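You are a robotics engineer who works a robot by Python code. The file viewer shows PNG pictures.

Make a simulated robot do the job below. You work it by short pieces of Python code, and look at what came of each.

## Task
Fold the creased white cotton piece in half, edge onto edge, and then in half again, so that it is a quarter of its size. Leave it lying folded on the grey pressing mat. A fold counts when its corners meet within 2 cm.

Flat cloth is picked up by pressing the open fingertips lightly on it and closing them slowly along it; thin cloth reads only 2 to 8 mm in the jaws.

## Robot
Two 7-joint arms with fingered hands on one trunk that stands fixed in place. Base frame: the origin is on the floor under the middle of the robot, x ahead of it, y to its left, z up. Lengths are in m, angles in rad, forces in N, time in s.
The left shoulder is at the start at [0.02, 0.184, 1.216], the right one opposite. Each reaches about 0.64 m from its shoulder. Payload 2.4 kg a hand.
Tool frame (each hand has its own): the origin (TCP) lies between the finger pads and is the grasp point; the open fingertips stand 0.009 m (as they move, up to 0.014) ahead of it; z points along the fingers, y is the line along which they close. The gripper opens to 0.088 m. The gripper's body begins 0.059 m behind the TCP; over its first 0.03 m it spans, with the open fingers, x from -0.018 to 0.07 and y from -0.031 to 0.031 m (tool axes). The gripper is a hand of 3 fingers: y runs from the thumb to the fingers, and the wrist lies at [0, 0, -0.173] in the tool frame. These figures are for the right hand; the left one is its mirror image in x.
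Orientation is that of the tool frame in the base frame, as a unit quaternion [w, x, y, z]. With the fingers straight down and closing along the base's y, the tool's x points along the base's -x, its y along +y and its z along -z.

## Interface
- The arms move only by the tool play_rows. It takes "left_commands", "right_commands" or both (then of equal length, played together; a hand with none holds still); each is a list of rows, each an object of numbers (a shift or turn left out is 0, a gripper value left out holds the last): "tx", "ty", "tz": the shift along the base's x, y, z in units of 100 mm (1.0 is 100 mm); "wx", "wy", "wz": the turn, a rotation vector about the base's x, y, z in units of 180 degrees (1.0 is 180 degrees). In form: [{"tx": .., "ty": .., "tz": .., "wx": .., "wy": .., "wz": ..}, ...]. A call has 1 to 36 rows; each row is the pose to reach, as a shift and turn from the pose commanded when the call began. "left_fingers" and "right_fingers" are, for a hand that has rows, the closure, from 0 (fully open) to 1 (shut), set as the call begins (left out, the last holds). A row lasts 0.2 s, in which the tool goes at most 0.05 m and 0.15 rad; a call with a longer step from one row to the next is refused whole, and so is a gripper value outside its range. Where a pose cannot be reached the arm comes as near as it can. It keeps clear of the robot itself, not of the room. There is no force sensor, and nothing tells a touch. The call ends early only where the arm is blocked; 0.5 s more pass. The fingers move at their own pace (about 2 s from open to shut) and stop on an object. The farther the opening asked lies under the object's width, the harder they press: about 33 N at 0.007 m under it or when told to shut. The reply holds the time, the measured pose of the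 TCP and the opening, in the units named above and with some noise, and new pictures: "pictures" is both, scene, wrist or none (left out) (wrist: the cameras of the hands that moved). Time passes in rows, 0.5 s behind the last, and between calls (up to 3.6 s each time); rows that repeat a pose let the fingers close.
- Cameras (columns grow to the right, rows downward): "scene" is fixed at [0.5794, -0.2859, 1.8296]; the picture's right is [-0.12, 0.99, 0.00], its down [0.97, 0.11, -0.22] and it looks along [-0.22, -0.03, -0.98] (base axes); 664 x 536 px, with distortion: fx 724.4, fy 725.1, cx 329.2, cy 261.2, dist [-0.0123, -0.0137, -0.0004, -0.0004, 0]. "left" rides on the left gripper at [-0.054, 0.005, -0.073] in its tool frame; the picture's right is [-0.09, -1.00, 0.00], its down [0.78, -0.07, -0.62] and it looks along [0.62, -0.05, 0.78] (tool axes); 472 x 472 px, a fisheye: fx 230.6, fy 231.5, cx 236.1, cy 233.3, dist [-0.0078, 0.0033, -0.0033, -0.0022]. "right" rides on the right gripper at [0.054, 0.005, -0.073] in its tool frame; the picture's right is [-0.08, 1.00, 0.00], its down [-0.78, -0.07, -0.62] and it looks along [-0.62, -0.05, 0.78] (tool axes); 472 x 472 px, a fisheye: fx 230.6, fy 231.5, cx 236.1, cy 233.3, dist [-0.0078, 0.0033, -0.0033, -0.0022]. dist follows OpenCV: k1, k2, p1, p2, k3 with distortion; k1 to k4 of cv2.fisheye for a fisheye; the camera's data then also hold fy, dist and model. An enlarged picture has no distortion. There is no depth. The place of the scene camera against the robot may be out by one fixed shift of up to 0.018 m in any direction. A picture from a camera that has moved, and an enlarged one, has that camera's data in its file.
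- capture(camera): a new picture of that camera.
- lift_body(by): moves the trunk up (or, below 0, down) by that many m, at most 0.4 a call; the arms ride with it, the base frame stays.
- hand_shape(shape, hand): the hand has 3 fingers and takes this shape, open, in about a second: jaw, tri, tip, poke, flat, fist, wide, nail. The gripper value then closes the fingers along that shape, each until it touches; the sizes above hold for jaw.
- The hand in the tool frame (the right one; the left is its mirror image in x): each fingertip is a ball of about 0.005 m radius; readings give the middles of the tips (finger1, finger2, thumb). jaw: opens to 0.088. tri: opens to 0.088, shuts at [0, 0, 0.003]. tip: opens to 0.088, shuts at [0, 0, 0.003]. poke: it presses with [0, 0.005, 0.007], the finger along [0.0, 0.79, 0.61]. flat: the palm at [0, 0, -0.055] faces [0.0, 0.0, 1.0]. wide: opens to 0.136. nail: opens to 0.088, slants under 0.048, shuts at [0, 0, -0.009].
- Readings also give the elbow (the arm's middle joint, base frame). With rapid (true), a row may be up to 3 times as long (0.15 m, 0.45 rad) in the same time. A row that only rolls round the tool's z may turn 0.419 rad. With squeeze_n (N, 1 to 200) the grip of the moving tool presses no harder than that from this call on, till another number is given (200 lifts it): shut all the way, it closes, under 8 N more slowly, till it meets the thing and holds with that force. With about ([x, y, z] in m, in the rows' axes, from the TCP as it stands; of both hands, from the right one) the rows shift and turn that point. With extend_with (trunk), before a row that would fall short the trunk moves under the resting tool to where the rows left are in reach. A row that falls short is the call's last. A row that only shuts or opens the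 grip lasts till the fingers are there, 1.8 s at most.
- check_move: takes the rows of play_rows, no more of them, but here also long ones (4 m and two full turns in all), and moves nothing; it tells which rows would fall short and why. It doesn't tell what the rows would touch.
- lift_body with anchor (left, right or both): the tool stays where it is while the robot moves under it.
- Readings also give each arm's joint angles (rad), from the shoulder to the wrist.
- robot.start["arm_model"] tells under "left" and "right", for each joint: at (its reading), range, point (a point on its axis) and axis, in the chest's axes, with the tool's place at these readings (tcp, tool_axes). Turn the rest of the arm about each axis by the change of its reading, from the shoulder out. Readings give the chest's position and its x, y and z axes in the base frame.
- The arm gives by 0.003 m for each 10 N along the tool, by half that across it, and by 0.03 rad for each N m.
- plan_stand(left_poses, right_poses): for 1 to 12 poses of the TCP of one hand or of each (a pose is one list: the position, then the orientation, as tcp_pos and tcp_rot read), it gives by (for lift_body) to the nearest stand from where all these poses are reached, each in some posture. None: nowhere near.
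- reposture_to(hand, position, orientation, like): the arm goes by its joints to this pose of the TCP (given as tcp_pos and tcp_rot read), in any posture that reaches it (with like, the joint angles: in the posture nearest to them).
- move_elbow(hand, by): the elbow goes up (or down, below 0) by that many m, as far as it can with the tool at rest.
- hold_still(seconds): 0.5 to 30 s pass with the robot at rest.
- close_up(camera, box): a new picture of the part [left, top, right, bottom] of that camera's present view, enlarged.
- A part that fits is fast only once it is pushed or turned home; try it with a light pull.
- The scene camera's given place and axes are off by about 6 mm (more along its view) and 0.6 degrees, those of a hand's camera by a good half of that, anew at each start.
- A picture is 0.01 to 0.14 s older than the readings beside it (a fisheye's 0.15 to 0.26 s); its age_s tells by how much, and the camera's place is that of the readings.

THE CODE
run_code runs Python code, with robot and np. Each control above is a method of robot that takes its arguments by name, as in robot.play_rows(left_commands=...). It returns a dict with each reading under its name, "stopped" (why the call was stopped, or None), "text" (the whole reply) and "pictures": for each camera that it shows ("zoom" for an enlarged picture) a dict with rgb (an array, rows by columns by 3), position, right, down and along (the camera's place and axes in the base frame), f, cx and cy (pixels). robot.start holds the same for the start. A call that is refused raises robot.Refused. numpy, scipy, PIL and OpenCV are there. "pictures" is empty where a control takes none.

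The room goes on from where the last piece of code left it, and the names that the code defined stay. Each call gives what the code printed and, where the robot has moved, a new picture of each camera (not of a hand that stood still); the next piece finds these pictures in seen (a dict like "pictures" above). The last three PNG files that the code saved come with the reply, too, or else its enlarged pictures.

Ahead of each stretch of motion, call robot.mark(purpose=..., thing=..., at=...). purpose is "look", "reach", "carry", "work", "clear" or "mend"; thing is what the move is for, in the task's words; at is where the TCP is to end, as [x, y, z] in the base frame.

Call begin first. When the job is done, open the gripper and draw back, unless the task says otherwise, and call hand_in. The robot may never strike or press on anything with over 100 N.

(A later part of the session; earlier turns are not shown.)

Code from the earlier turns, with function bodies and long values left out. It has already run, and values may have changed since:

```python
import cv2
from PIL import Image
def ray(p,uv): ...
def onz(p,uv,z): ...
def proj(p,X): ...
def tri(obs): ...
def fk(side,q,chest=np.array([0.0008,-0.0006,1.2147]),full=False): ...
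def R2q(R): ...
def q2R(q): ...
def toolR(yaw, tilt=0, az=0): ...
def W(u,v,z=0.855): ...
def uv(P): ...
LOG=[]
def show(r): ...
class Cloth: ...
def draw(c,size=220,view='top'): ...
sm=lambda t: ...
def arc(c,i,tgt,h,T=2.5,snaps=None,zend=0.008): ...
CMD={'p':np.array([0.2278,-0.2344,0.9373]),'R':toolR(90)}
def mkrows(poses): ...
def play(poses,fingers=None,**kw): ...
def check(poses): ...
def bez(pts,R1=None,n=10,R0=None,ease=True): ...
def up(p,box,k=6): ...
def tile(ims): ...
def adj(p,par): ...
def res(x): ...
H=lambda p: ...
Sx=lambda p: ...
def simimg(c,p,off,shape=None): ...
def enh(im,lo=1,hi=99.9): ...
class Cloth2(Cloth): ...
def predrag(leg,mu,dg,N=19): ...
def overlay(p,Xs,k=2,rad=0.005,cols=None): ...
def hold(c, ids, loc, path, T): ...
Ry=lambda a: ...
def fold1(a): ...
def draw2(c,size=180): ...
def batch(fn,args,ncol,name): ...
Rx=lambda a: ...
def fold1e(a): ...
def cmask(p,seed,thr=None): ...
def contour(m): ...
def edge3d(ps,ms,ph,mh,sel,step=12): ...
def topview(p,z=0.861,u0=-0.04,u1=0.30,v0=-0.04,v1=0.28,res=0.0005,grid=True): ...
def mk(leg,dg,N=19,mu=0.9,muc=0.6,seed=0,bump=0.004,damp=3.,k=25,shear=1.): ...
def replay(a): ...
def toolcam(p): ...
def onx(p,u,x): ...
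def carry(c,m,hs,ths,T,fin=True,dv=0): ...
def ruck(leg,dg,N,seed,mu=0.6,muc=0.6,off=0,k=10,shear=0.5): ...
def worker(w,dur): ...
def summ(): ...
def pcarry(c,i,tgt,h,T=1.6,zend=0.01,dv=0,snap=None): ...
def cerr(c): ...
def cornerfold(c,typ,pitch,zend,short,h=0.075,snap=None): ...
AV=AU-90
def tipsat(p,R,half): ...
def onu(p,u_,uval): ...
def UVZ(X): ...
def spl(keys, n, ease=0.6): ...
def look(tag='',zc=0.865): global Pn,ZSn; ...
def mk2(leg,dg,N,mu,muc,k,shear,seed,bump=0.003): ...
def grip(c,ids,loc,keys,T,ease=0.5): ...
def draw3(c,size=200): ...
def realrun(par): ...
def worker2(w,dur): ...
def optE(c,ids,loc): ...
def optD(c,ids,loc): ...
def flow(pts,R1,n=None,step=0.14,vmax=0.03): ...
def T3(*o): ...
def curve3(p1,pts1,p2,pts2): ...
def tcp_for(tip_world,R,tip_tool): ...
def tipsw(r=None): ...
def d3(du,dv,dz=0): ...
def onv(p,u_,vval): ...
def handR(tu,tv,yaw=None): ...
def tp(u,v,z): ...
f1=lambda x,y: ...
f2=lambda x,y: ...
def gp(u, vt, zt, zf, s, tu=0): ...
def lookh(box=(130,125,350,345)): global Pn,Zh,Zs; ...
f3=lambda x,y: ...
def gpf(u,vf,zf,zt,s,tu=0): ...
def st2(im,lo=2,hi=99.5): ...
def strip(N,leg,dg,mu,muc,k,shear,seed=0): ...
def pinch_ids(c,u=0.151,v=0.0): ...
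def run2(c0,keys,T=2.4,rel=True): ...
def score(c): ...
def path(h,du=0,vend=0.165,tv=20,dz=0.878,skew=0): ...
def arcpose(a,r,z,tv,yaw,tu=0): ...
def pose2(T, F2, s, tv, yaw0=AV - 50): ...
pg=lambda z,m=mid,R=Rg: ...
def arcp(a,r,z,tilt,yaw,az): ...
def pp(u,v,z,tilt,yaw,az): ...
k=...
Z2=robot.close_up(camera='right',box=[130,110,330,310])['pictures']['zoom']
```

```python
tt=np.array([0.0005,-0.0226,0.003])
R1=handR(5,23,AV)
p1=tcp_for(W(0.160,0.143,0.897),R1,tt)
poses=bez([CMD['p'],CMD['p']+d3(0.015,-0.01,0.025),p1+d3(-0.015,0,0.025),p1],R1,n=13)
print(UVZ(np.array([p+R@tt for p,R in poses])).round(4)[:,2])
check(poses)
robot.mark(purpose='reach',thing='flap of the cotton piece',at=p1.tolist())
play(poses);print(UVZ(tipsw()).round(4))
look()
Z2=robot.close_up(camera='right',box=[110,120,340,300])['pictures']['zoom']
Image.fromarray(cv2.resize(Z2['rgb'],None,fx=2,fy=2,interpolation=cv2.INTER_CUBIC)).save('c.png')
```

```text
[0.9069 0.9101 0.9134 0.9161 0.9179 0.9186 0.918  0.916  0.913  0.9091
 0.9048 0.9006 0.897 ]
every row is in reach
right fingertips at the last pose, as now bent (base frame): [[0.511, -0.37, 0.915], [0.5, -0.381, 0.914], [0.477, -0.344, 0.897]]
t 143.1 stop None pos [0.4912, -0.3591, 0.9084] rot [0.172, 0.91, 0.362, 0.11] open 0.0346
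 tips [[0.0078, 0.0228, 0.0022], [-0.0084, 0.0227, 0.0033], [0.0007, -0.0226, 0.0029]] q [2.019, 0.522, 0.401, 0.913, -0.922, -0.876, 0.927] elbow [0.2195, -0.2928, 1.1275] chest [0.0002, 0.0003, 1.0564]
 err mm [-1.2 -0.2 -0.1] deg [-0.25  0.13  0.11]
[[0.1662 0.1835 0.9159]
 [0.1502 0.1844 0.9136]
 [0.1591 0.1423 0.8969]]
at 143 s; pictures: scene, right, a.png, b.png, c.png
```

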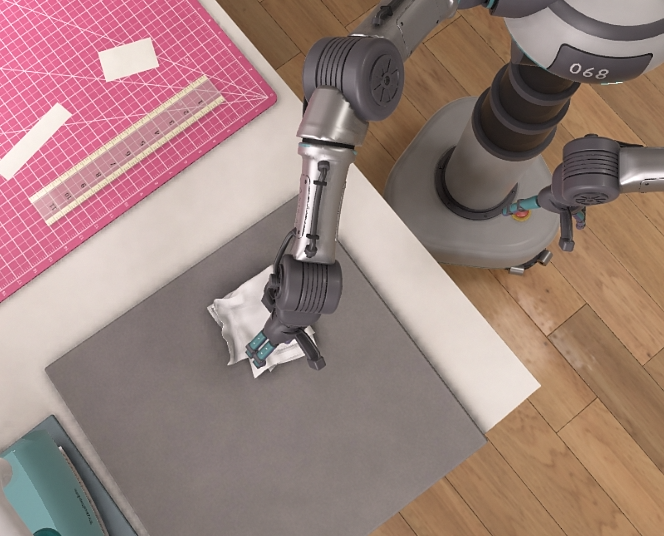

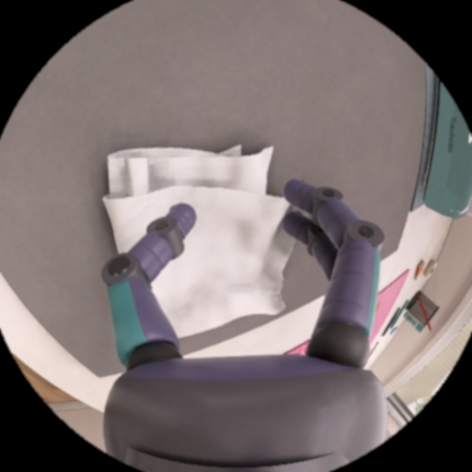

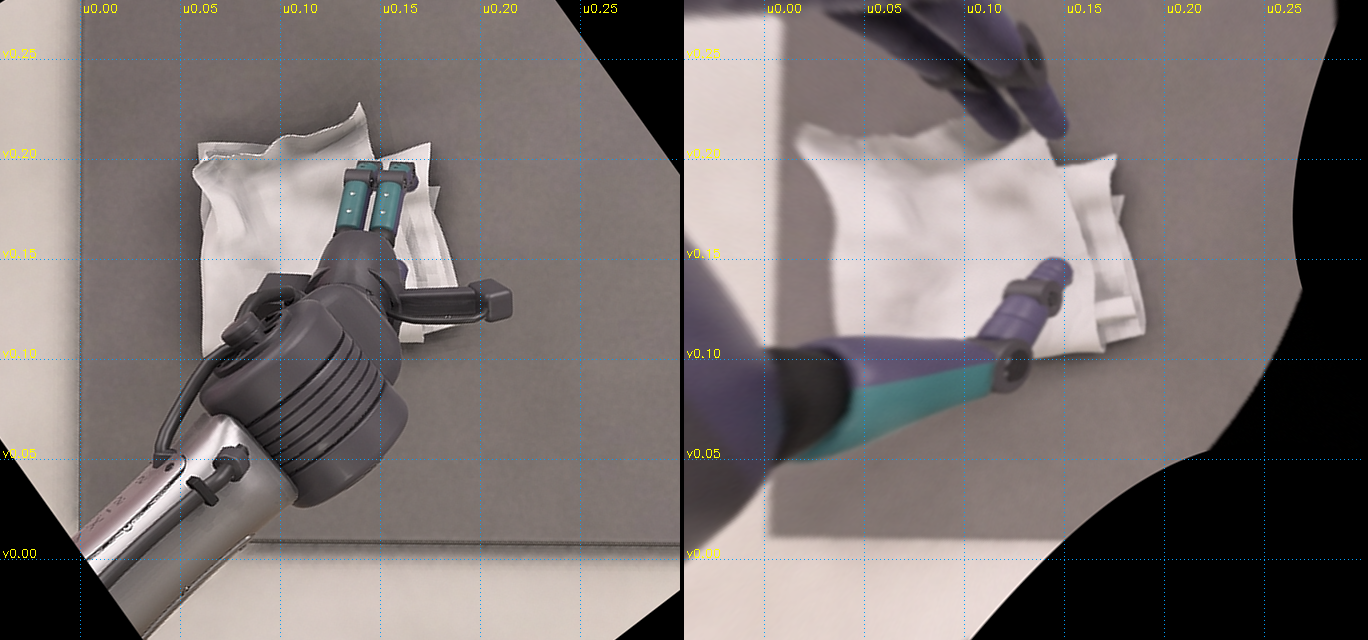

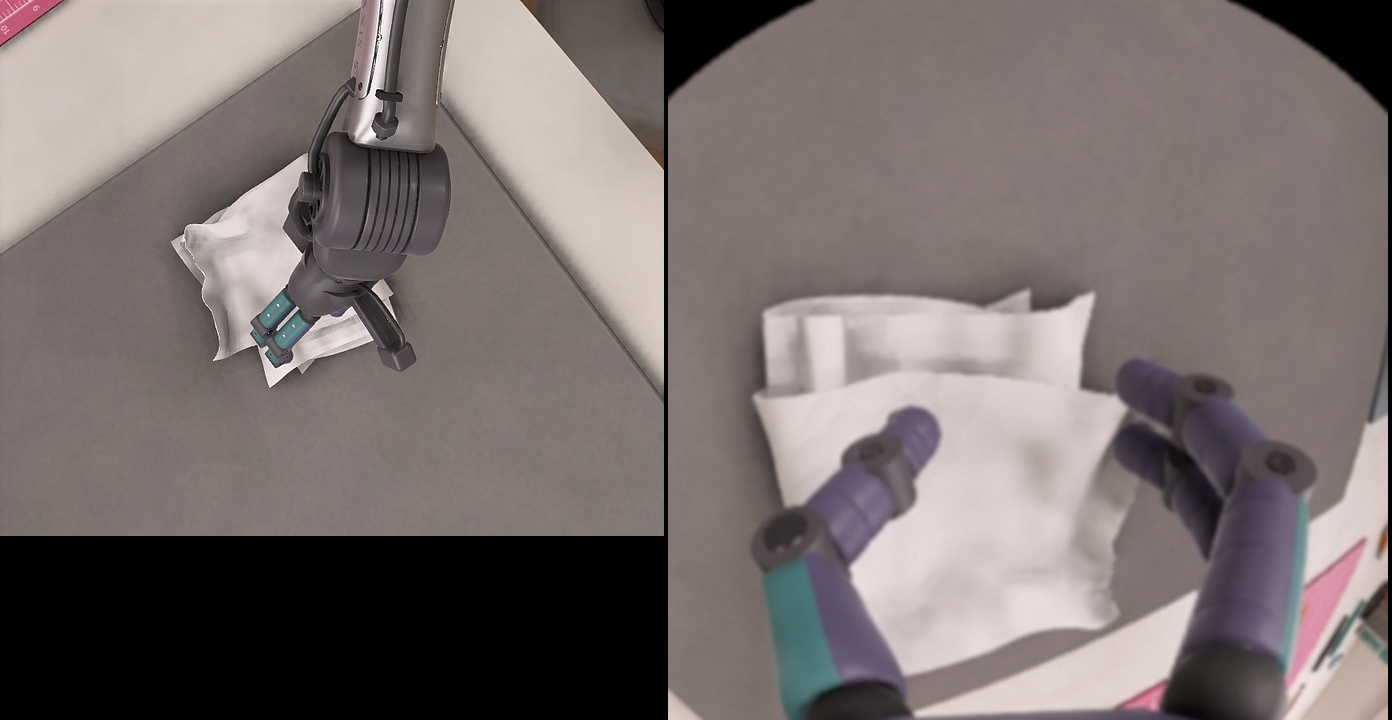

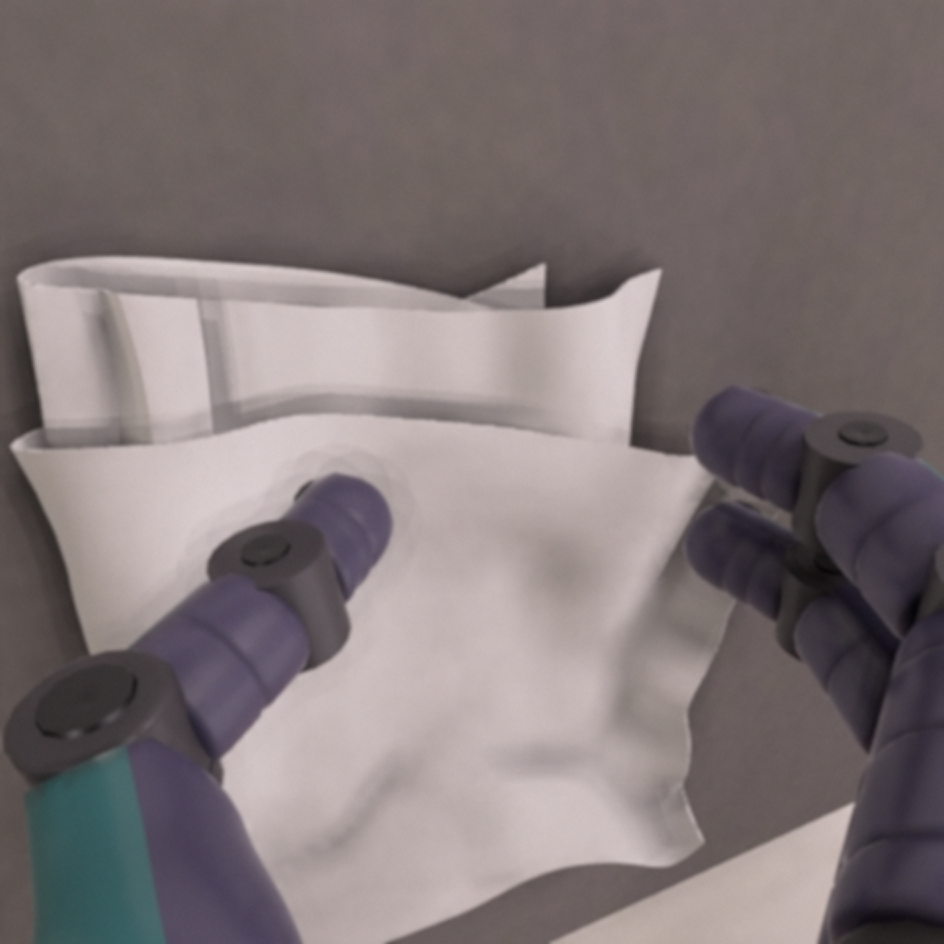

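```python
Zd=robot.close_up(camera='right',box=[200,125,290,185])['pictures']['zoom']
R=CMD['R']
k=[tp(0.159,0.145,0.888),tp(0.159,0.145,0.879),tp(0.159,0.144,0.8748),tp(0.160,0.138,0.874),tp(0.1615,0.130,0.874),tp(0.163,0.122,0.874),tp(0.164,0.116,0.874)]
robot.mark(purpose='work',thing='flap of the cotton piece',at=k[-1][0].tolist())
play(k);print(UVZ(tipsw()).round(4))
look()
Z2=robot.close_up(camera='right',box=[130,130,360,310])['pictures']['zoom']
Image.fromarray(tile([cv2.resize(z['rgb'],None,fx=1.5,fy=1.5,interpolation=cv2.INTER_CUBIC) for z in (Zd,Z2)])).save('c.png')
```

```text
t 144.8 stop None pos [0.4752, -0.337, 0.8845] rot [0.172, 0.91, 0.361, 0.11] open 0.0346
 tips [[0.0078, 0.0228, 0.0022], [-0.0084, 0.0227, 0.0033], [0.0007, -0.0226, 0.0029]] q [2.089, 0.497, 0.298, 1.155, -0.979, -0.733, 1.115] elbow [0.2187, -0.2911, 1.1421] chest [0.0002, 0.0004, 1.0564]
 err mm [-2.  -0.8 -1. ] deg [-0.24  0.11  0.  ]
[[0.1692 0.1564 0.892 ]
 [0.1531 0.1573 0.8897]
 [0.1621 0.1152 0.873 ]]
at 145 s; pictures: scene, right, a.png, b.png, c.png
```

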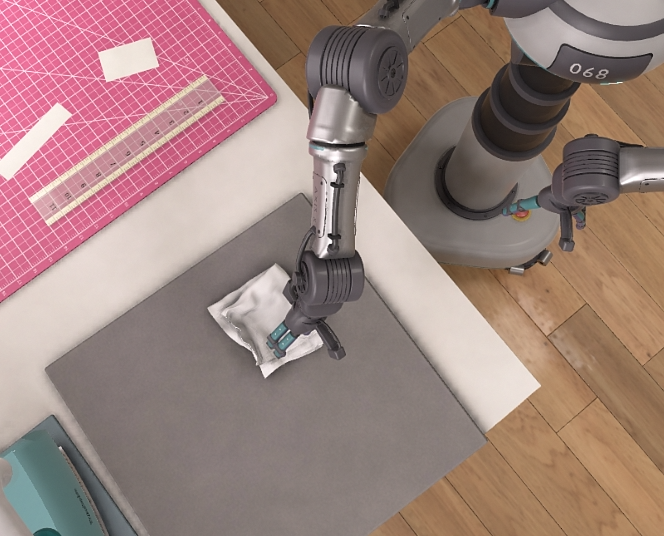

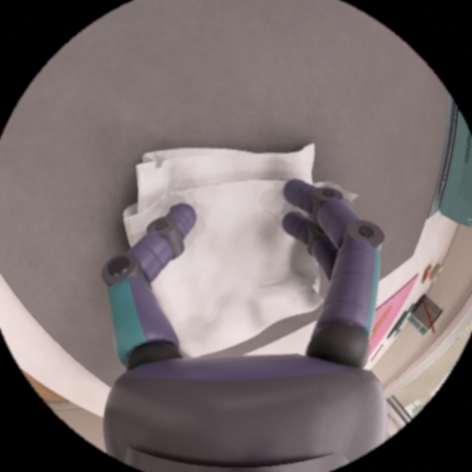

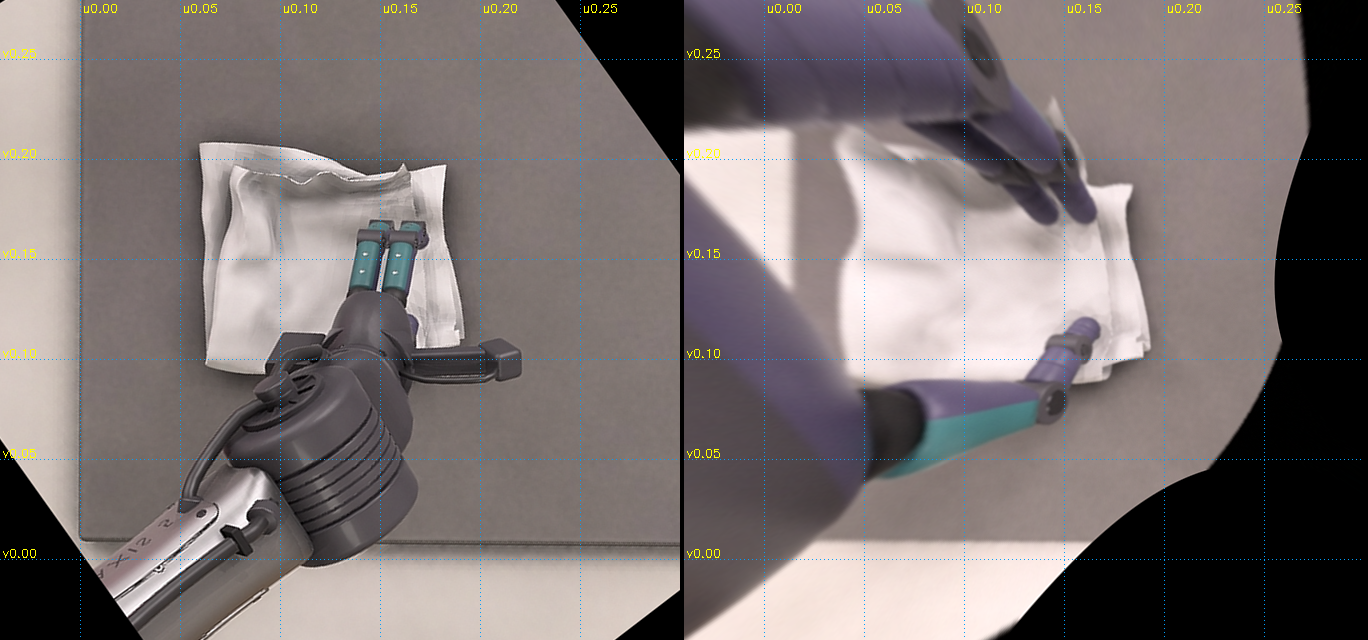

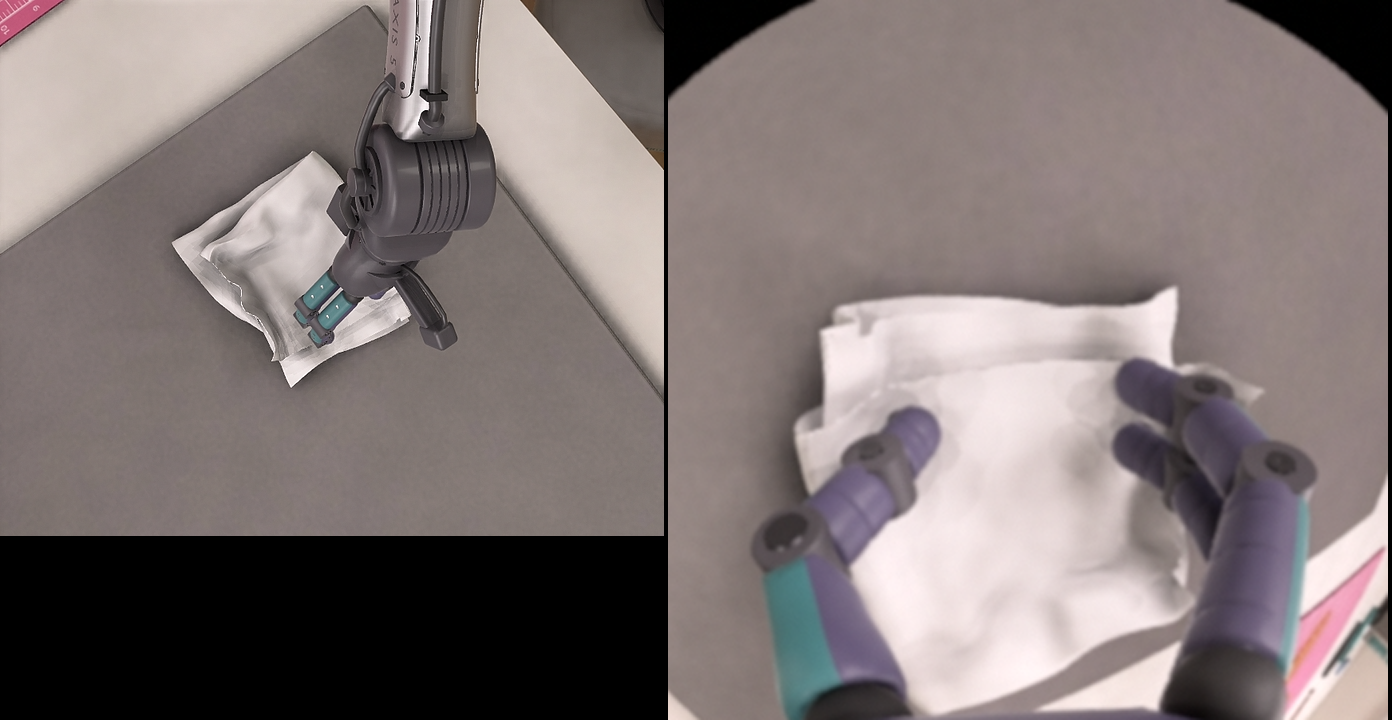

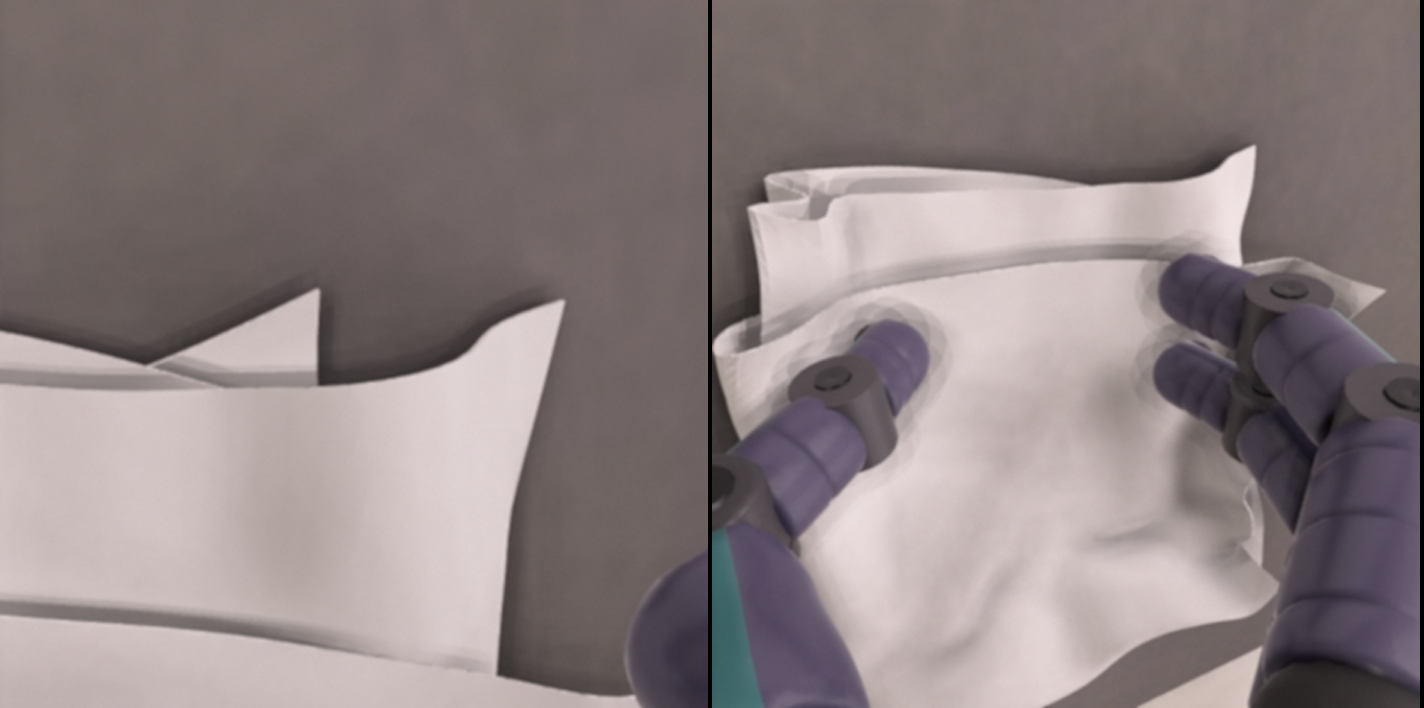

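```python
Z1=robot.close_up(camera='scene',box=[200,290,295,390])['pictures']['zoom']
Z3=robot.close_up(camera='right',box=[270,135,375,240])['pictures']['zoom']
Z4=robot.close_up(camera='right',box=[245,230,345,330])['pictures']['zoom']
Image.fromarray(cv2.resize(Z1['rgb'],None,fx=2,fy=2,interpolation=cv2.INTER_CUBIC)).save('a.png')
Image.fromarray(tile([cv2.resize(z['rgb'],None,fx=1.5,fy=1.5,interpolation=cv2.INTER_CUBIC) for z in (Z3,Z4)])).save('b.png')
Hd=H(Zd)
for nm,px,z in [('C',(319,289),0.8615),('D edge goes under',(215,385),0.864),('D edge over C edge',(150,367),0.863)]:print(nm,UVZ(onz(Hd,f1(*px),z)).round(4))
```

```text
C [[0.1787 0.1839 0.8615]]
D edge goes under [[0.174  0.1741 0.864 ]]
D edge over C edge [[0.1759 0.1696 0.863 ]]
at 145 s; pictures: a.png, b.png
```

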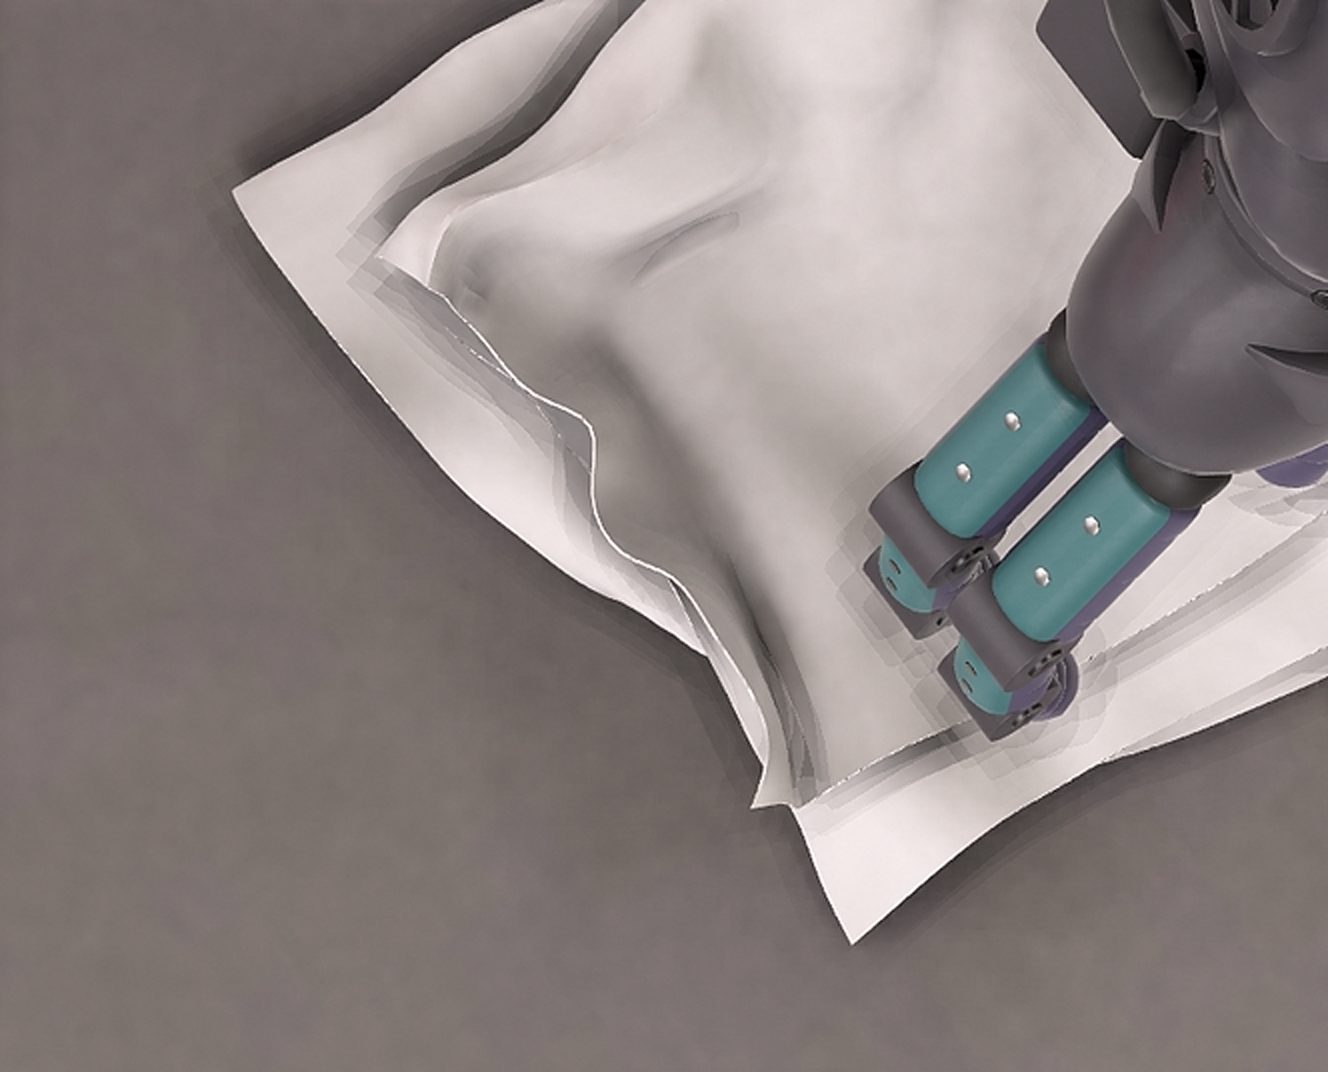

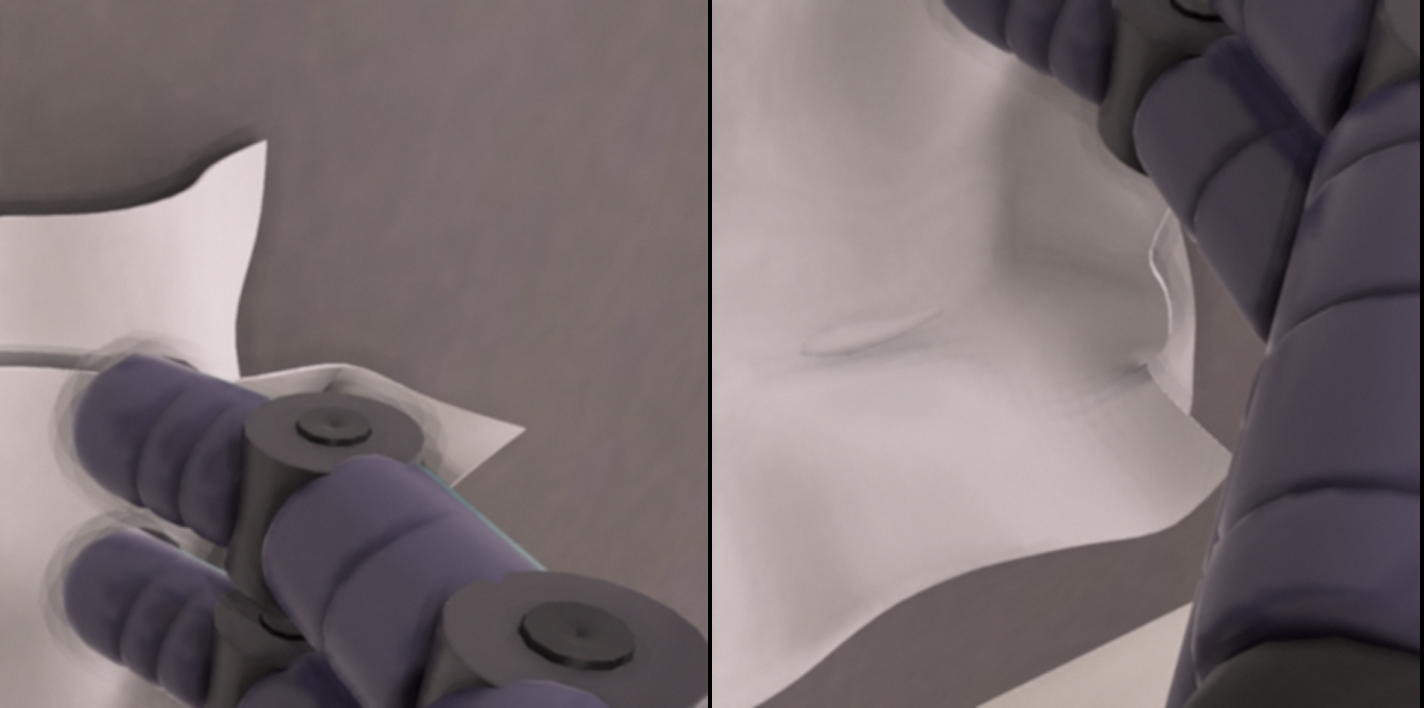

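```python
S1=Sx(Z1);H3=H(Z3);H4=H(Z4)
g4=lambda x,y:f1(x-712,y)
print('A',T3((S1,f2(852,944)),(H3,f1(267,140))))
print('B',T3((S1,f2(751,808)),(H3,f1(525,430))))
print('B bend',T3((S1,f2(797,804)),(H3,f1(335,365))))
print('N top',T3((S1,f2(430,285)),(H4,g4(1230,460))))
print('N notch',T3((S1,f2(480,345)),(H4,g4(1143,365))))
print('wave',T3((S1,f2(592,425)),(H4,g4(1150,258))))
print('N tip',UVZ(onz(S1,f2(378,258),0.877)).round(4),'F',UVZ(onz(S1,f2(232,190),0.868)).round(4))
```

```text
A ([0.1812, 0.1974, 0.8539], [0.7, 0.7])
B ([0.1639, 0.1965, 0.8914], [1.3, 1.3])
B bend ([0.1647, 0.1923, 0.8731], [1.1, 1.1])
N top ([0.0874, 0.1914, 0.8883], [2.4, 2.4])
N notch ([0.0941, 0.1895, 0.8775], [4.2, 4.2])
wave ([0.1116, 0.1851, 0.8793], [2.5, 2.5])
N tip [[0.0801 0.1971 0.877 ]] F [[0.0604 0.2076 0.868 ]]
at 145 s; pictures: none, as the robot has not moved
```

```python
for px in [(812,790),(795,720),(770,650),(735,570),(690,460),(620,350)]:print('root',UVZ(onz(S1,f2(*px),0.869))[0].round(4))
for px in [(751,808),(768,740),(745,690),(675,580),(620,550),(592,480)]:print('hem',UVZ(onz(S1,f2(*px),0.887))[0].round(4))
for px in [(852,944),(795,812),(710,658),(600,590)]:print('A hem / lower hem',UVZ(onz(S1,f2(*px),0.864))[0].round(4))
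sh=np.array([-0.073,-0.284])
def f2pose(F,phi,lean,s,daz=0):
    # finger2 centre at F (uvz); closing line phi deg from +v toward -u; lean toward +x of the tool
    R=toolR(AV-phi,lean,AV-phi+90-daz);p=tcp_for(W(*F),R,[-0.008,s/2,0.0035]);return p,R
for phi in (15,20,25,30):
    for lean in (30,34,38,42):
        p,R=f2pose((0.146,0.203,0.8655),phi,lean,0.03);w=UVZ(p-0.173*R[:,2])[0]
        print(phi,lean,round(np.hypot(np.hypot(*(w[:2]-sh)),w[2]-1.056),4),UVZ(tipsat(p,R,0.015))[[0,2]].round(4).tolist())
```

```text
root [0.1649 0.1904 0.869 ]
root [0.1565 0.1873 0.869 ]
root [0.1476 0.1849 0.869 ]
root [0.1369 0.1829 0.869 ]
root [0.1222 0.1797 0.869 ]
root [0.1057 0.1791 0.869 ]
hem [0.1645 0.1972 0.887 ]
hem [0.1589 0.1909 0.887 ]
hem [0.1523 0.1897 0.887 ]
hem [0.1362 0.1892 0.887 ]
hem [0.1293 0.1926 0.887 ]
hem [0.1202 0.1906 0.887 ]
A hem / lower hem [0.1828 0.1972 0.864 ]
A hem / lower hem [0.1653 0.1938 0.864 ]
A hem / lower hem [0.1434 0.1917 0.864 ]
A hem / lower hem [0.1284 0.1981 0.864 ]
15 30 0.4752 [[0.1591, 0.2065, 0.8739], [0.1602, 0.1758, 0.8699]]
15 34 0.4699 [[0.1585, 0.2064, 0.8749], [0.1599, 0.1757, 0.8704]]
15 38 0.4653 [[0.1579, 0.2062, 0.8757], [0.1596, 0.1756, 0.8708]]
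15 42 0.4612 [[0.1572, 0.206, 0.8766], [0.1592, 0.1755, 0.8712]]
20 30 0.4702 [[0.1588, 0.2077, 0.8739], [0.1625, 0.1771, 0.8699]]
20 34 0.4641 [[0.1582, 0.2074, 0.8749], [0.1622, 0.177, 0.8704]]
20 38 0.4586 [[0.1576, 0.2072, 0.8757], [0.1619, 0.1769, 0.8708]]
20 42 0.4537 [[0.1569, 0.207, 0.8766], [0.1615, 0.1767, 0.8712]]
25 30 0.4657 [[0.1583, 0.2088, 0.8739], [0.1647, 0.1786, 0.8699]]
25 34 0.4588 [[0.1578, 0.2085, 0.8749], [0.1644, 0.1785, 0.8704]]
25 38 0.4525 [[0.1571, 0.2082, 0.8757], [0.1641, 0.1783, 0.8708]]
25 42 0.4469 [[0.1565, 0.2079, 0.8766], [0.1638, 0.1782, 0.8712]]
30 30 0.4618 [[0.1578, 0.2098, 0.8739], [0.1668, 0.1804, 0.8699]]
30 34 0.4542 [[0.1572, 0.2095, 0.8749], [0.1665, 0.1802, 0.8704]]
30 38 0.4472 [[0.1567, 0.2092, 0.8757], [0.1662, 0.18, 0.8708]]
30 42 0.4408 [[0.156, 0.2088, 0.8766], [0.1659, 0.1798, 0.8712]]
at 145 s; pictures: none, as the robot has not moved
```

```python
r=look()
print(type(r))
print(tipsw())
```

```text
<class 'NoneType'>
[[ 0.49560786 -0.34760367  0.8920234 ]
 [ 0.48431669 -0.35904815  0.88974452]
 [ 0.46264925 -0.32181802  0.87302628]]
at 145 s; pictures: a.png, b.png
```

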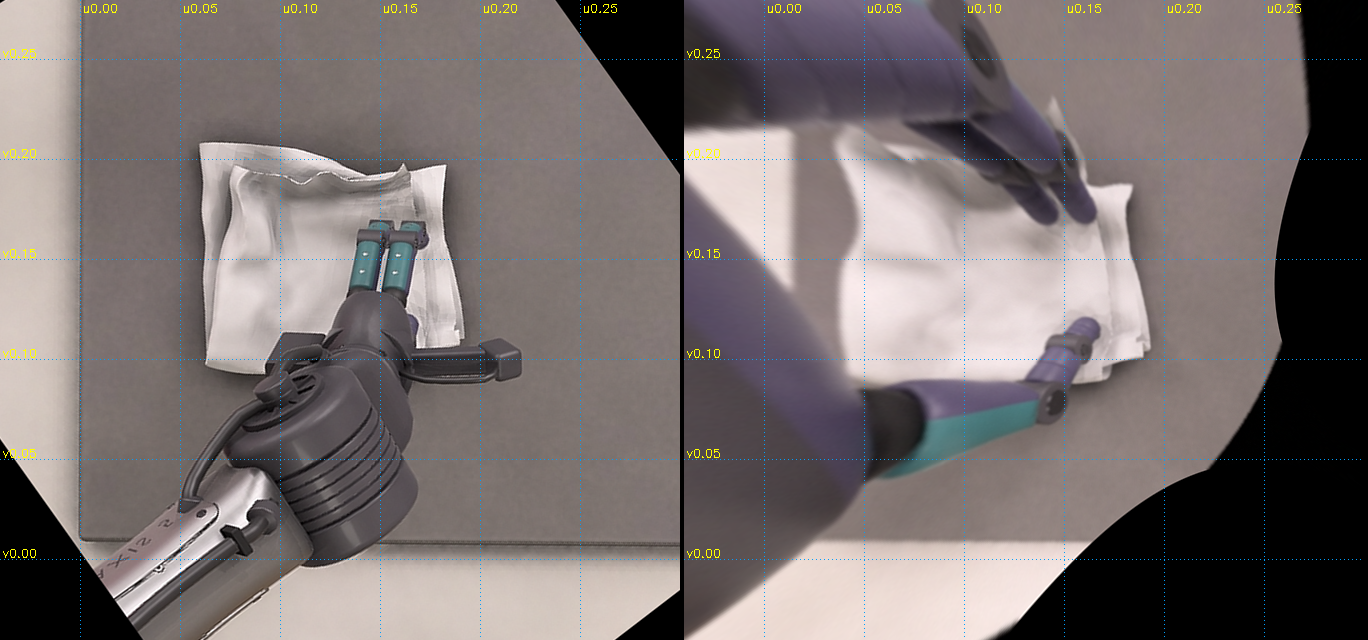

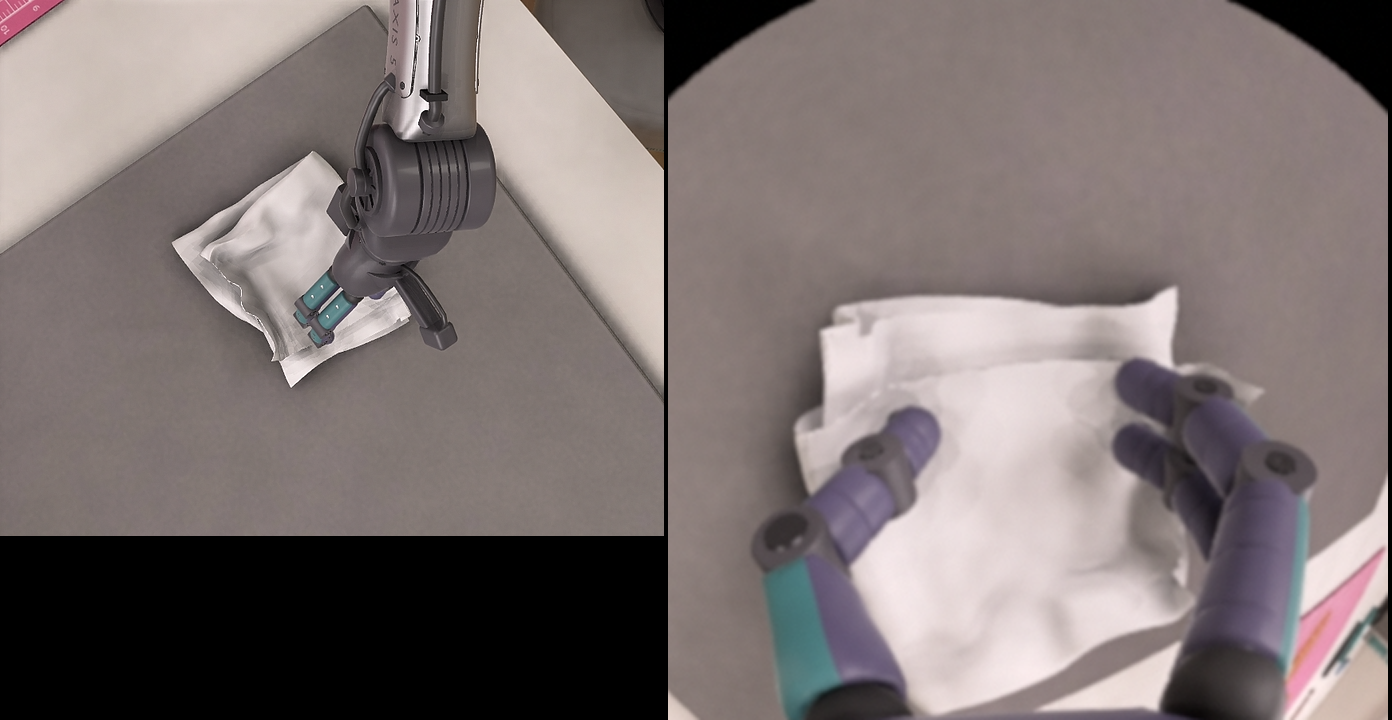

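```python
Zs=robot.close_up(camera='scene',box=[215,250,330,365])['pictures']['zoom']
Zh=robot.close_up(camera='right',box=[230,110,400,340])['pictures']['zoom']
print(Zs['rgb'].shape,Zh['rgb'].shape)
Image.fromarray(cv2.resize(Zs['rgb'],None,fx=2,fy=2,interpolation=cv2.INTER_CUBIC)).save('a.png')
Image.fromarray(cv2.resize(Zh['rgb'],None,fx=2,fy=2,interpolation=cv2.INTER_CUBIC)).save('b.png')
print(UVZ(Zs['position']),UVZ(Zh['position']))
```

```text
(536, 664, 3) (472, 472, 3)
[[0.27271554 0.16699738 1.8296    ]] [[0.21003218 0.10839596 0.9572    ]]
at 145 s; pictures: a.png, b.png
```

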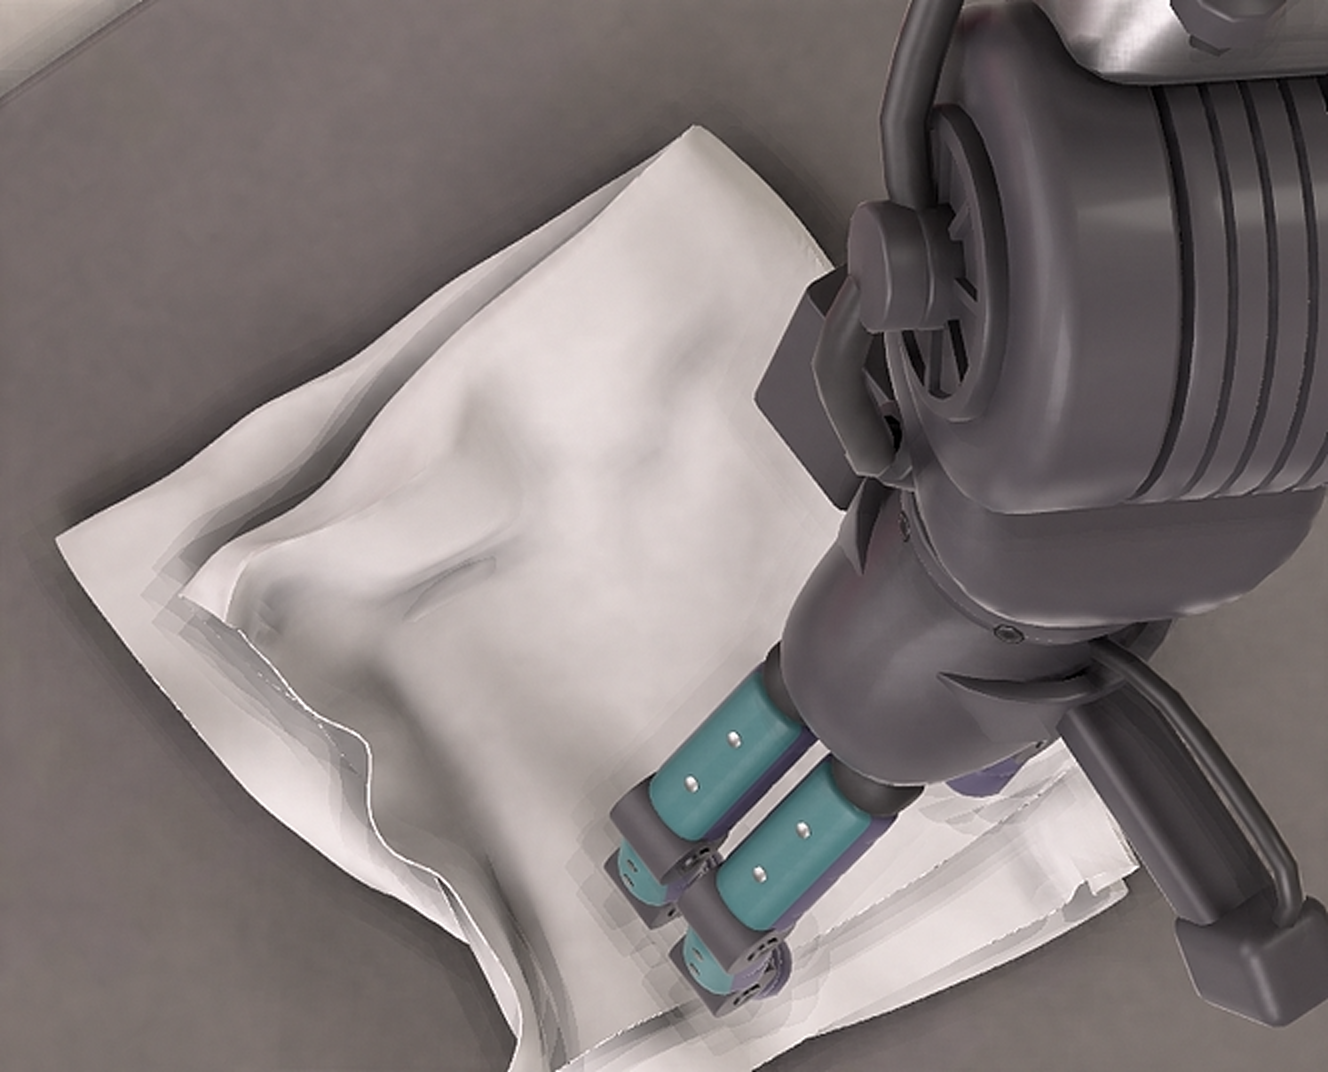

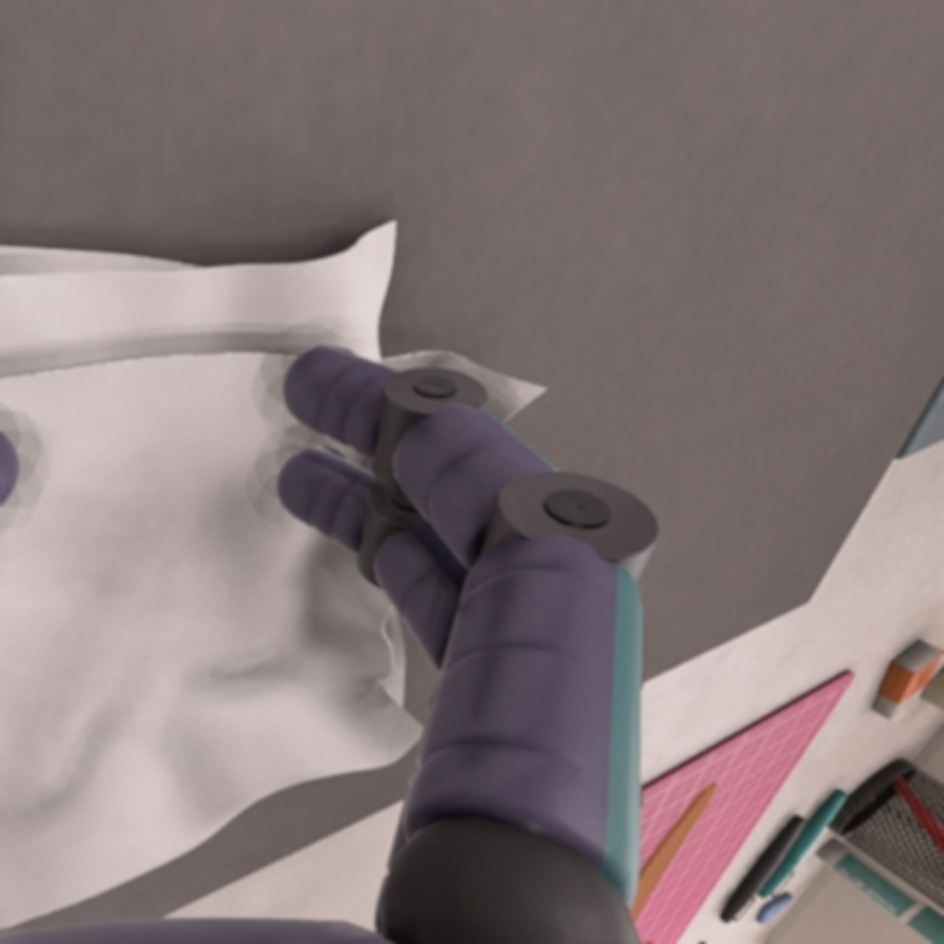

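```python
print(UVZ(tipsw()).round(4))
for F,phi,lean in [((0.146,0.203,0.8655),25,36),((0.144,0.202,0.8655),22,36),((0.144,0.202,0.8655),18,36),((0.144,0.202,0.8655),18,40),((0.144,0.202,0.8655),15,42)]:
    p,Rr=f2pose(F,phi,lean,0.03)
    w=p-0.173*Rr[:,2]
    sh=np.array([0.02,-0.184,1.056])
    print(F,phi,lean,UVZ(tipsat(p,Rr,0.015)).round(4).tolist(),np.linalg.norm(w-sh).round(4))
    r=robot.check_move(right_commands=mkrows([(p,Rr)]));print(r['text'][:200])
print(LOG[-1].keys())
print(LOG[-1]['text'])
```

```text
[[0.1692 0.1564 0.892 ]
 [0.1531 0.1573 0.8897]
 [0.1621 0.1152 0.873 ]]
(0.146, 0.203, 0.8655) 25 36 [[0.1575, 0.2083, 0.8753], [0.1457, 0.2029, 0.8659], [0.1643, 0.1784, 0.8706]] 0.4559
every row is in reach
right fingertips at the last pose, as now bent (base frame): [[0.522, -0.401, 0.875], [0.51, -0.405, 0.866], [0.502, -0.359, 0.87]]
(0.144, 0.202, 0.8655) 22 36 [[0.1557, 0.2067, 0.8753], [0.1437, 0.2019, 0.8659], [0.161, 0.1765, 0.8706]] 0.4577
every row is in reach
right fingertips at the last pose, as now bent (base frame): [[0.52, -0.401, 0.875], [0.508, -0.406, 0.866], [0.498, -0.36, 0.87]]
(0.144, 0.202, 0.8655) 18 36 [[0.156, 0.2059, 0.8753], [0.1437, 0.2019, 0.8659], [0.1591, 0.1754, 0.8706]] 0.4625
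every row is in reach
right fingertips at the last pose, as now bent (base frame): [[0.52, -0.4, 0.875], [0.508, -0.406, 0.866], [0.496, -0.361, 0.87]]
(0.144, 0.202, 0.8655) 18 40 [[0.1554, 0.2057, 0.8762], [0.1437, 0.2019, 0.8659], [0.1588, 0.1753, 0.871]] 0.4577
every row is in reach
right fingertips at the last pose, as now bent (base frame): [[0.52, -0.401, 0.876], [0.508, -0.406, 0.866], [0.495, -0.361, 0.871]]
(0.144, 0.202, 0.8655) 15 42 [[0.1552, 0.205, 0.8766], [0.1437, 0.2019, 0.8659], [0.1572, 0.1745, 0.8712]] 0.4601
every row is in reach
right fingertips at the last pose, as now bent (base frame): [[0.519, -0.4, 0.876], [0.509, -0.405, 0.866], [0.493, -0.362, 0.871]]
dict_keys(['stopped', 'text', 'time_s', 'left_tcp_pos', 'left_tcp_rot', 'left_opening', 'left_shape', 'left_fingertips', 'left_joint angles', 'left_elbow', 'right_tcp_pos', 'right_tcp_rot', 'right_opening', 'right_shape', 'right_fingertips', 'right_joint angles', 'right_elbow', "right joints allow a turn about the tool's z of", 'trunk travel left (down, up)', 'chest position', 'chest axes', 'pictures'])
time_s: 144.8
left_tcp_pos: [0.2747, -0.025, 0.9008]
left_tcp_rot: [-0.001, -0.001, 1.0, 0.0]
left_opening: 0.0879
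left_shape: jaw
left_fingertips: [[-0.0074, 0.0486, 0.0029], [0.0086, 0.0496, 0.0033], [-0.0003, -0.0496, 0.0028]]
left_joint angles: [1.963, 0.112, 1.237, 1.789, 1.913, 1.225, -0.021]
left_elbow: [0.2454, 0.1889, 1.141]
right_tcp_pos: [0.4752, -0.337, 0.8845]
right_tcp_rot: [0.172, 0.91, 0.361, 0.11]
right_opening: 0.0346
right_shape: jaw
right_fingertips: [[0.0078, 0.0228, 0.0022], [-0.0084, 0.0227, 0.0033], [0.0007, -0.0226, 0.0029]]
right_joint angles: [2.089, 0.497, 0.298, 1.155, -0.979, -0.733, 1.115]
right_elbow: [0.2187, -0.2911, 1.1421]
right joints allow a turn about the tool's z of: [2.967, -4.189]
trunk travel left (down, up): [-0.269, 0.561]
chest position: [0.0002, 0.0004, 1.0564]
chest axes: [[1.0, 0.0, -0.0003], [0.0, 1.0, 0.0001], [0.0003, -0.0001, 1.0]]
at 145 s; pictures: scene
```

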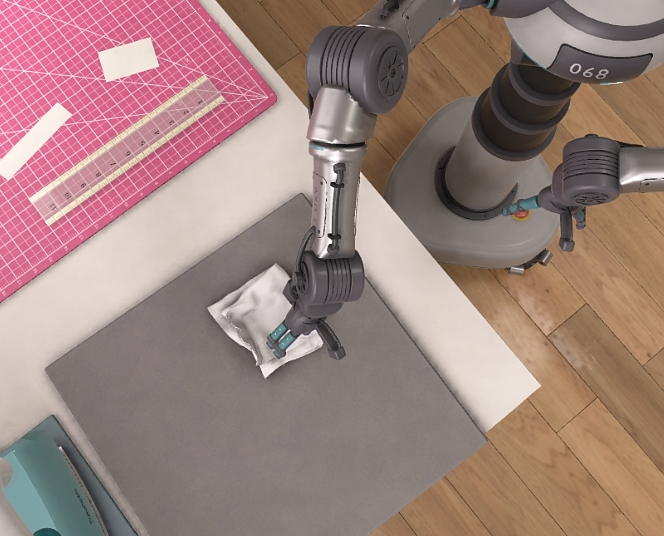

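```python
phi,lean,s=22,37,0.030
p1,R1=f2pose((0.146,0.173,0.890),phi,lean,s)
p0=CMD['p'].copy();R0=CMD['R'].copy()
path=bez([p0,p0+[0,0,0.022],(p0+p1)/2+[0,0,0.008],p1],R1,n=9)
for p_,R_ in path: print(UVZ(tipsat(p_,R_,0.0226)).round(3).tolist())
check(path)
robot.mark(purpose='mend',thing='curled corner of the white cotton piece',at=[float(x) for x in p1])
r=play(path[:3])
r=play(path[3:],fingers=0.78)
print(UVZ(tipsw()).round(4))
look()
```

```text
[[0.171, 0.158, 0.897], [0.155, 0.158, 0.895], [0.164, 0.116, 0.879]]
[[0.169, 0.159, 0.901], [0.154, 0.159, 0.898], [0.165, 0.117, 0.884]]
[[0.168, 0.161, 0.904], [0.152, 0.16, 0.9], [0.166, 0.118, 0.889]]
[[0.165, 0.165, 0.906], [0.15, 0.163, 0.9], [0.167, 0.121, 0.892]]
[[0.163, 0.169, 0.906], [0.149, 0.167, 0.899], [0.167, 0.125, 0.893]]
[[0.16, 0.174, 0.904], [0.147, 0.171, 0.897], [0.167, 0.129, 0.894]]
[[0.158, 0.178, 0.903], [0.145, 0.174, 0.894], [0.166, 0.134, 0.895]]
[[0.156, 0.182, 0.901], [0.144, 0.178, 0.892], [0.166, 0.138, 0.895]]
[[0.155, 0.185, 0.9], [0.143, 0.18, 0.89], [0.166, 0.14, 0.895]]
every row is in reach
right fingertips at the last pose, as now bent (base frame): [[0.502, -0.379, 0.9], [0.49, -0.383, 0.89], [0.48, -0.338, 0.895]]
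t 145.6 stop None pos [0.4766, -0.3386, 0.8986] rot [0.105, 0.93, 0.306, 0.173] open 0.0346
 tips [[0.0078, 0.0228, 0.0022], [-0.0084, 0.0227, 0.0033], [0.0007, -0.0226, 0.0029]] q [2.124, 0.613, 0.367, 1.159, -0.887, -0.71, 1.082] elbow [0.2033, -0.313, 1.1428] chest [0.0001, 0.0002, 1.0564]
 err mm [-2.   0.4  0.5] deg [-0.07  0.06 -0.12]
t 147.1 stop None pos [0.4875, -0.361, 0.8975] rot [-0.057, 0.934, 0.166, 0.312] open 0.0193
 tips [[0.0084, 0.0151, 0.0028], [-0.0076, 0.0148, 0.0032], [0.0003, -0.0158, 0.0034]] q [1.969, 0.881, 0.644, 1.037, -0.593, -0.649, 0.89] elbow [0.1813, -0.3586, 1.1032] chest [0.0002, 0.0002, 1.0564]
 err mm [-0.9 -1.1 -0.1] deg [0.15 0.08 0.01]
[[0.1563 0.178  0.9003]
 [0.1448 0.173  0.8903]
 [0.1622 0.1471 0.895 ]]
at 147 s; pictures: scene, right, a.png, b.png
```

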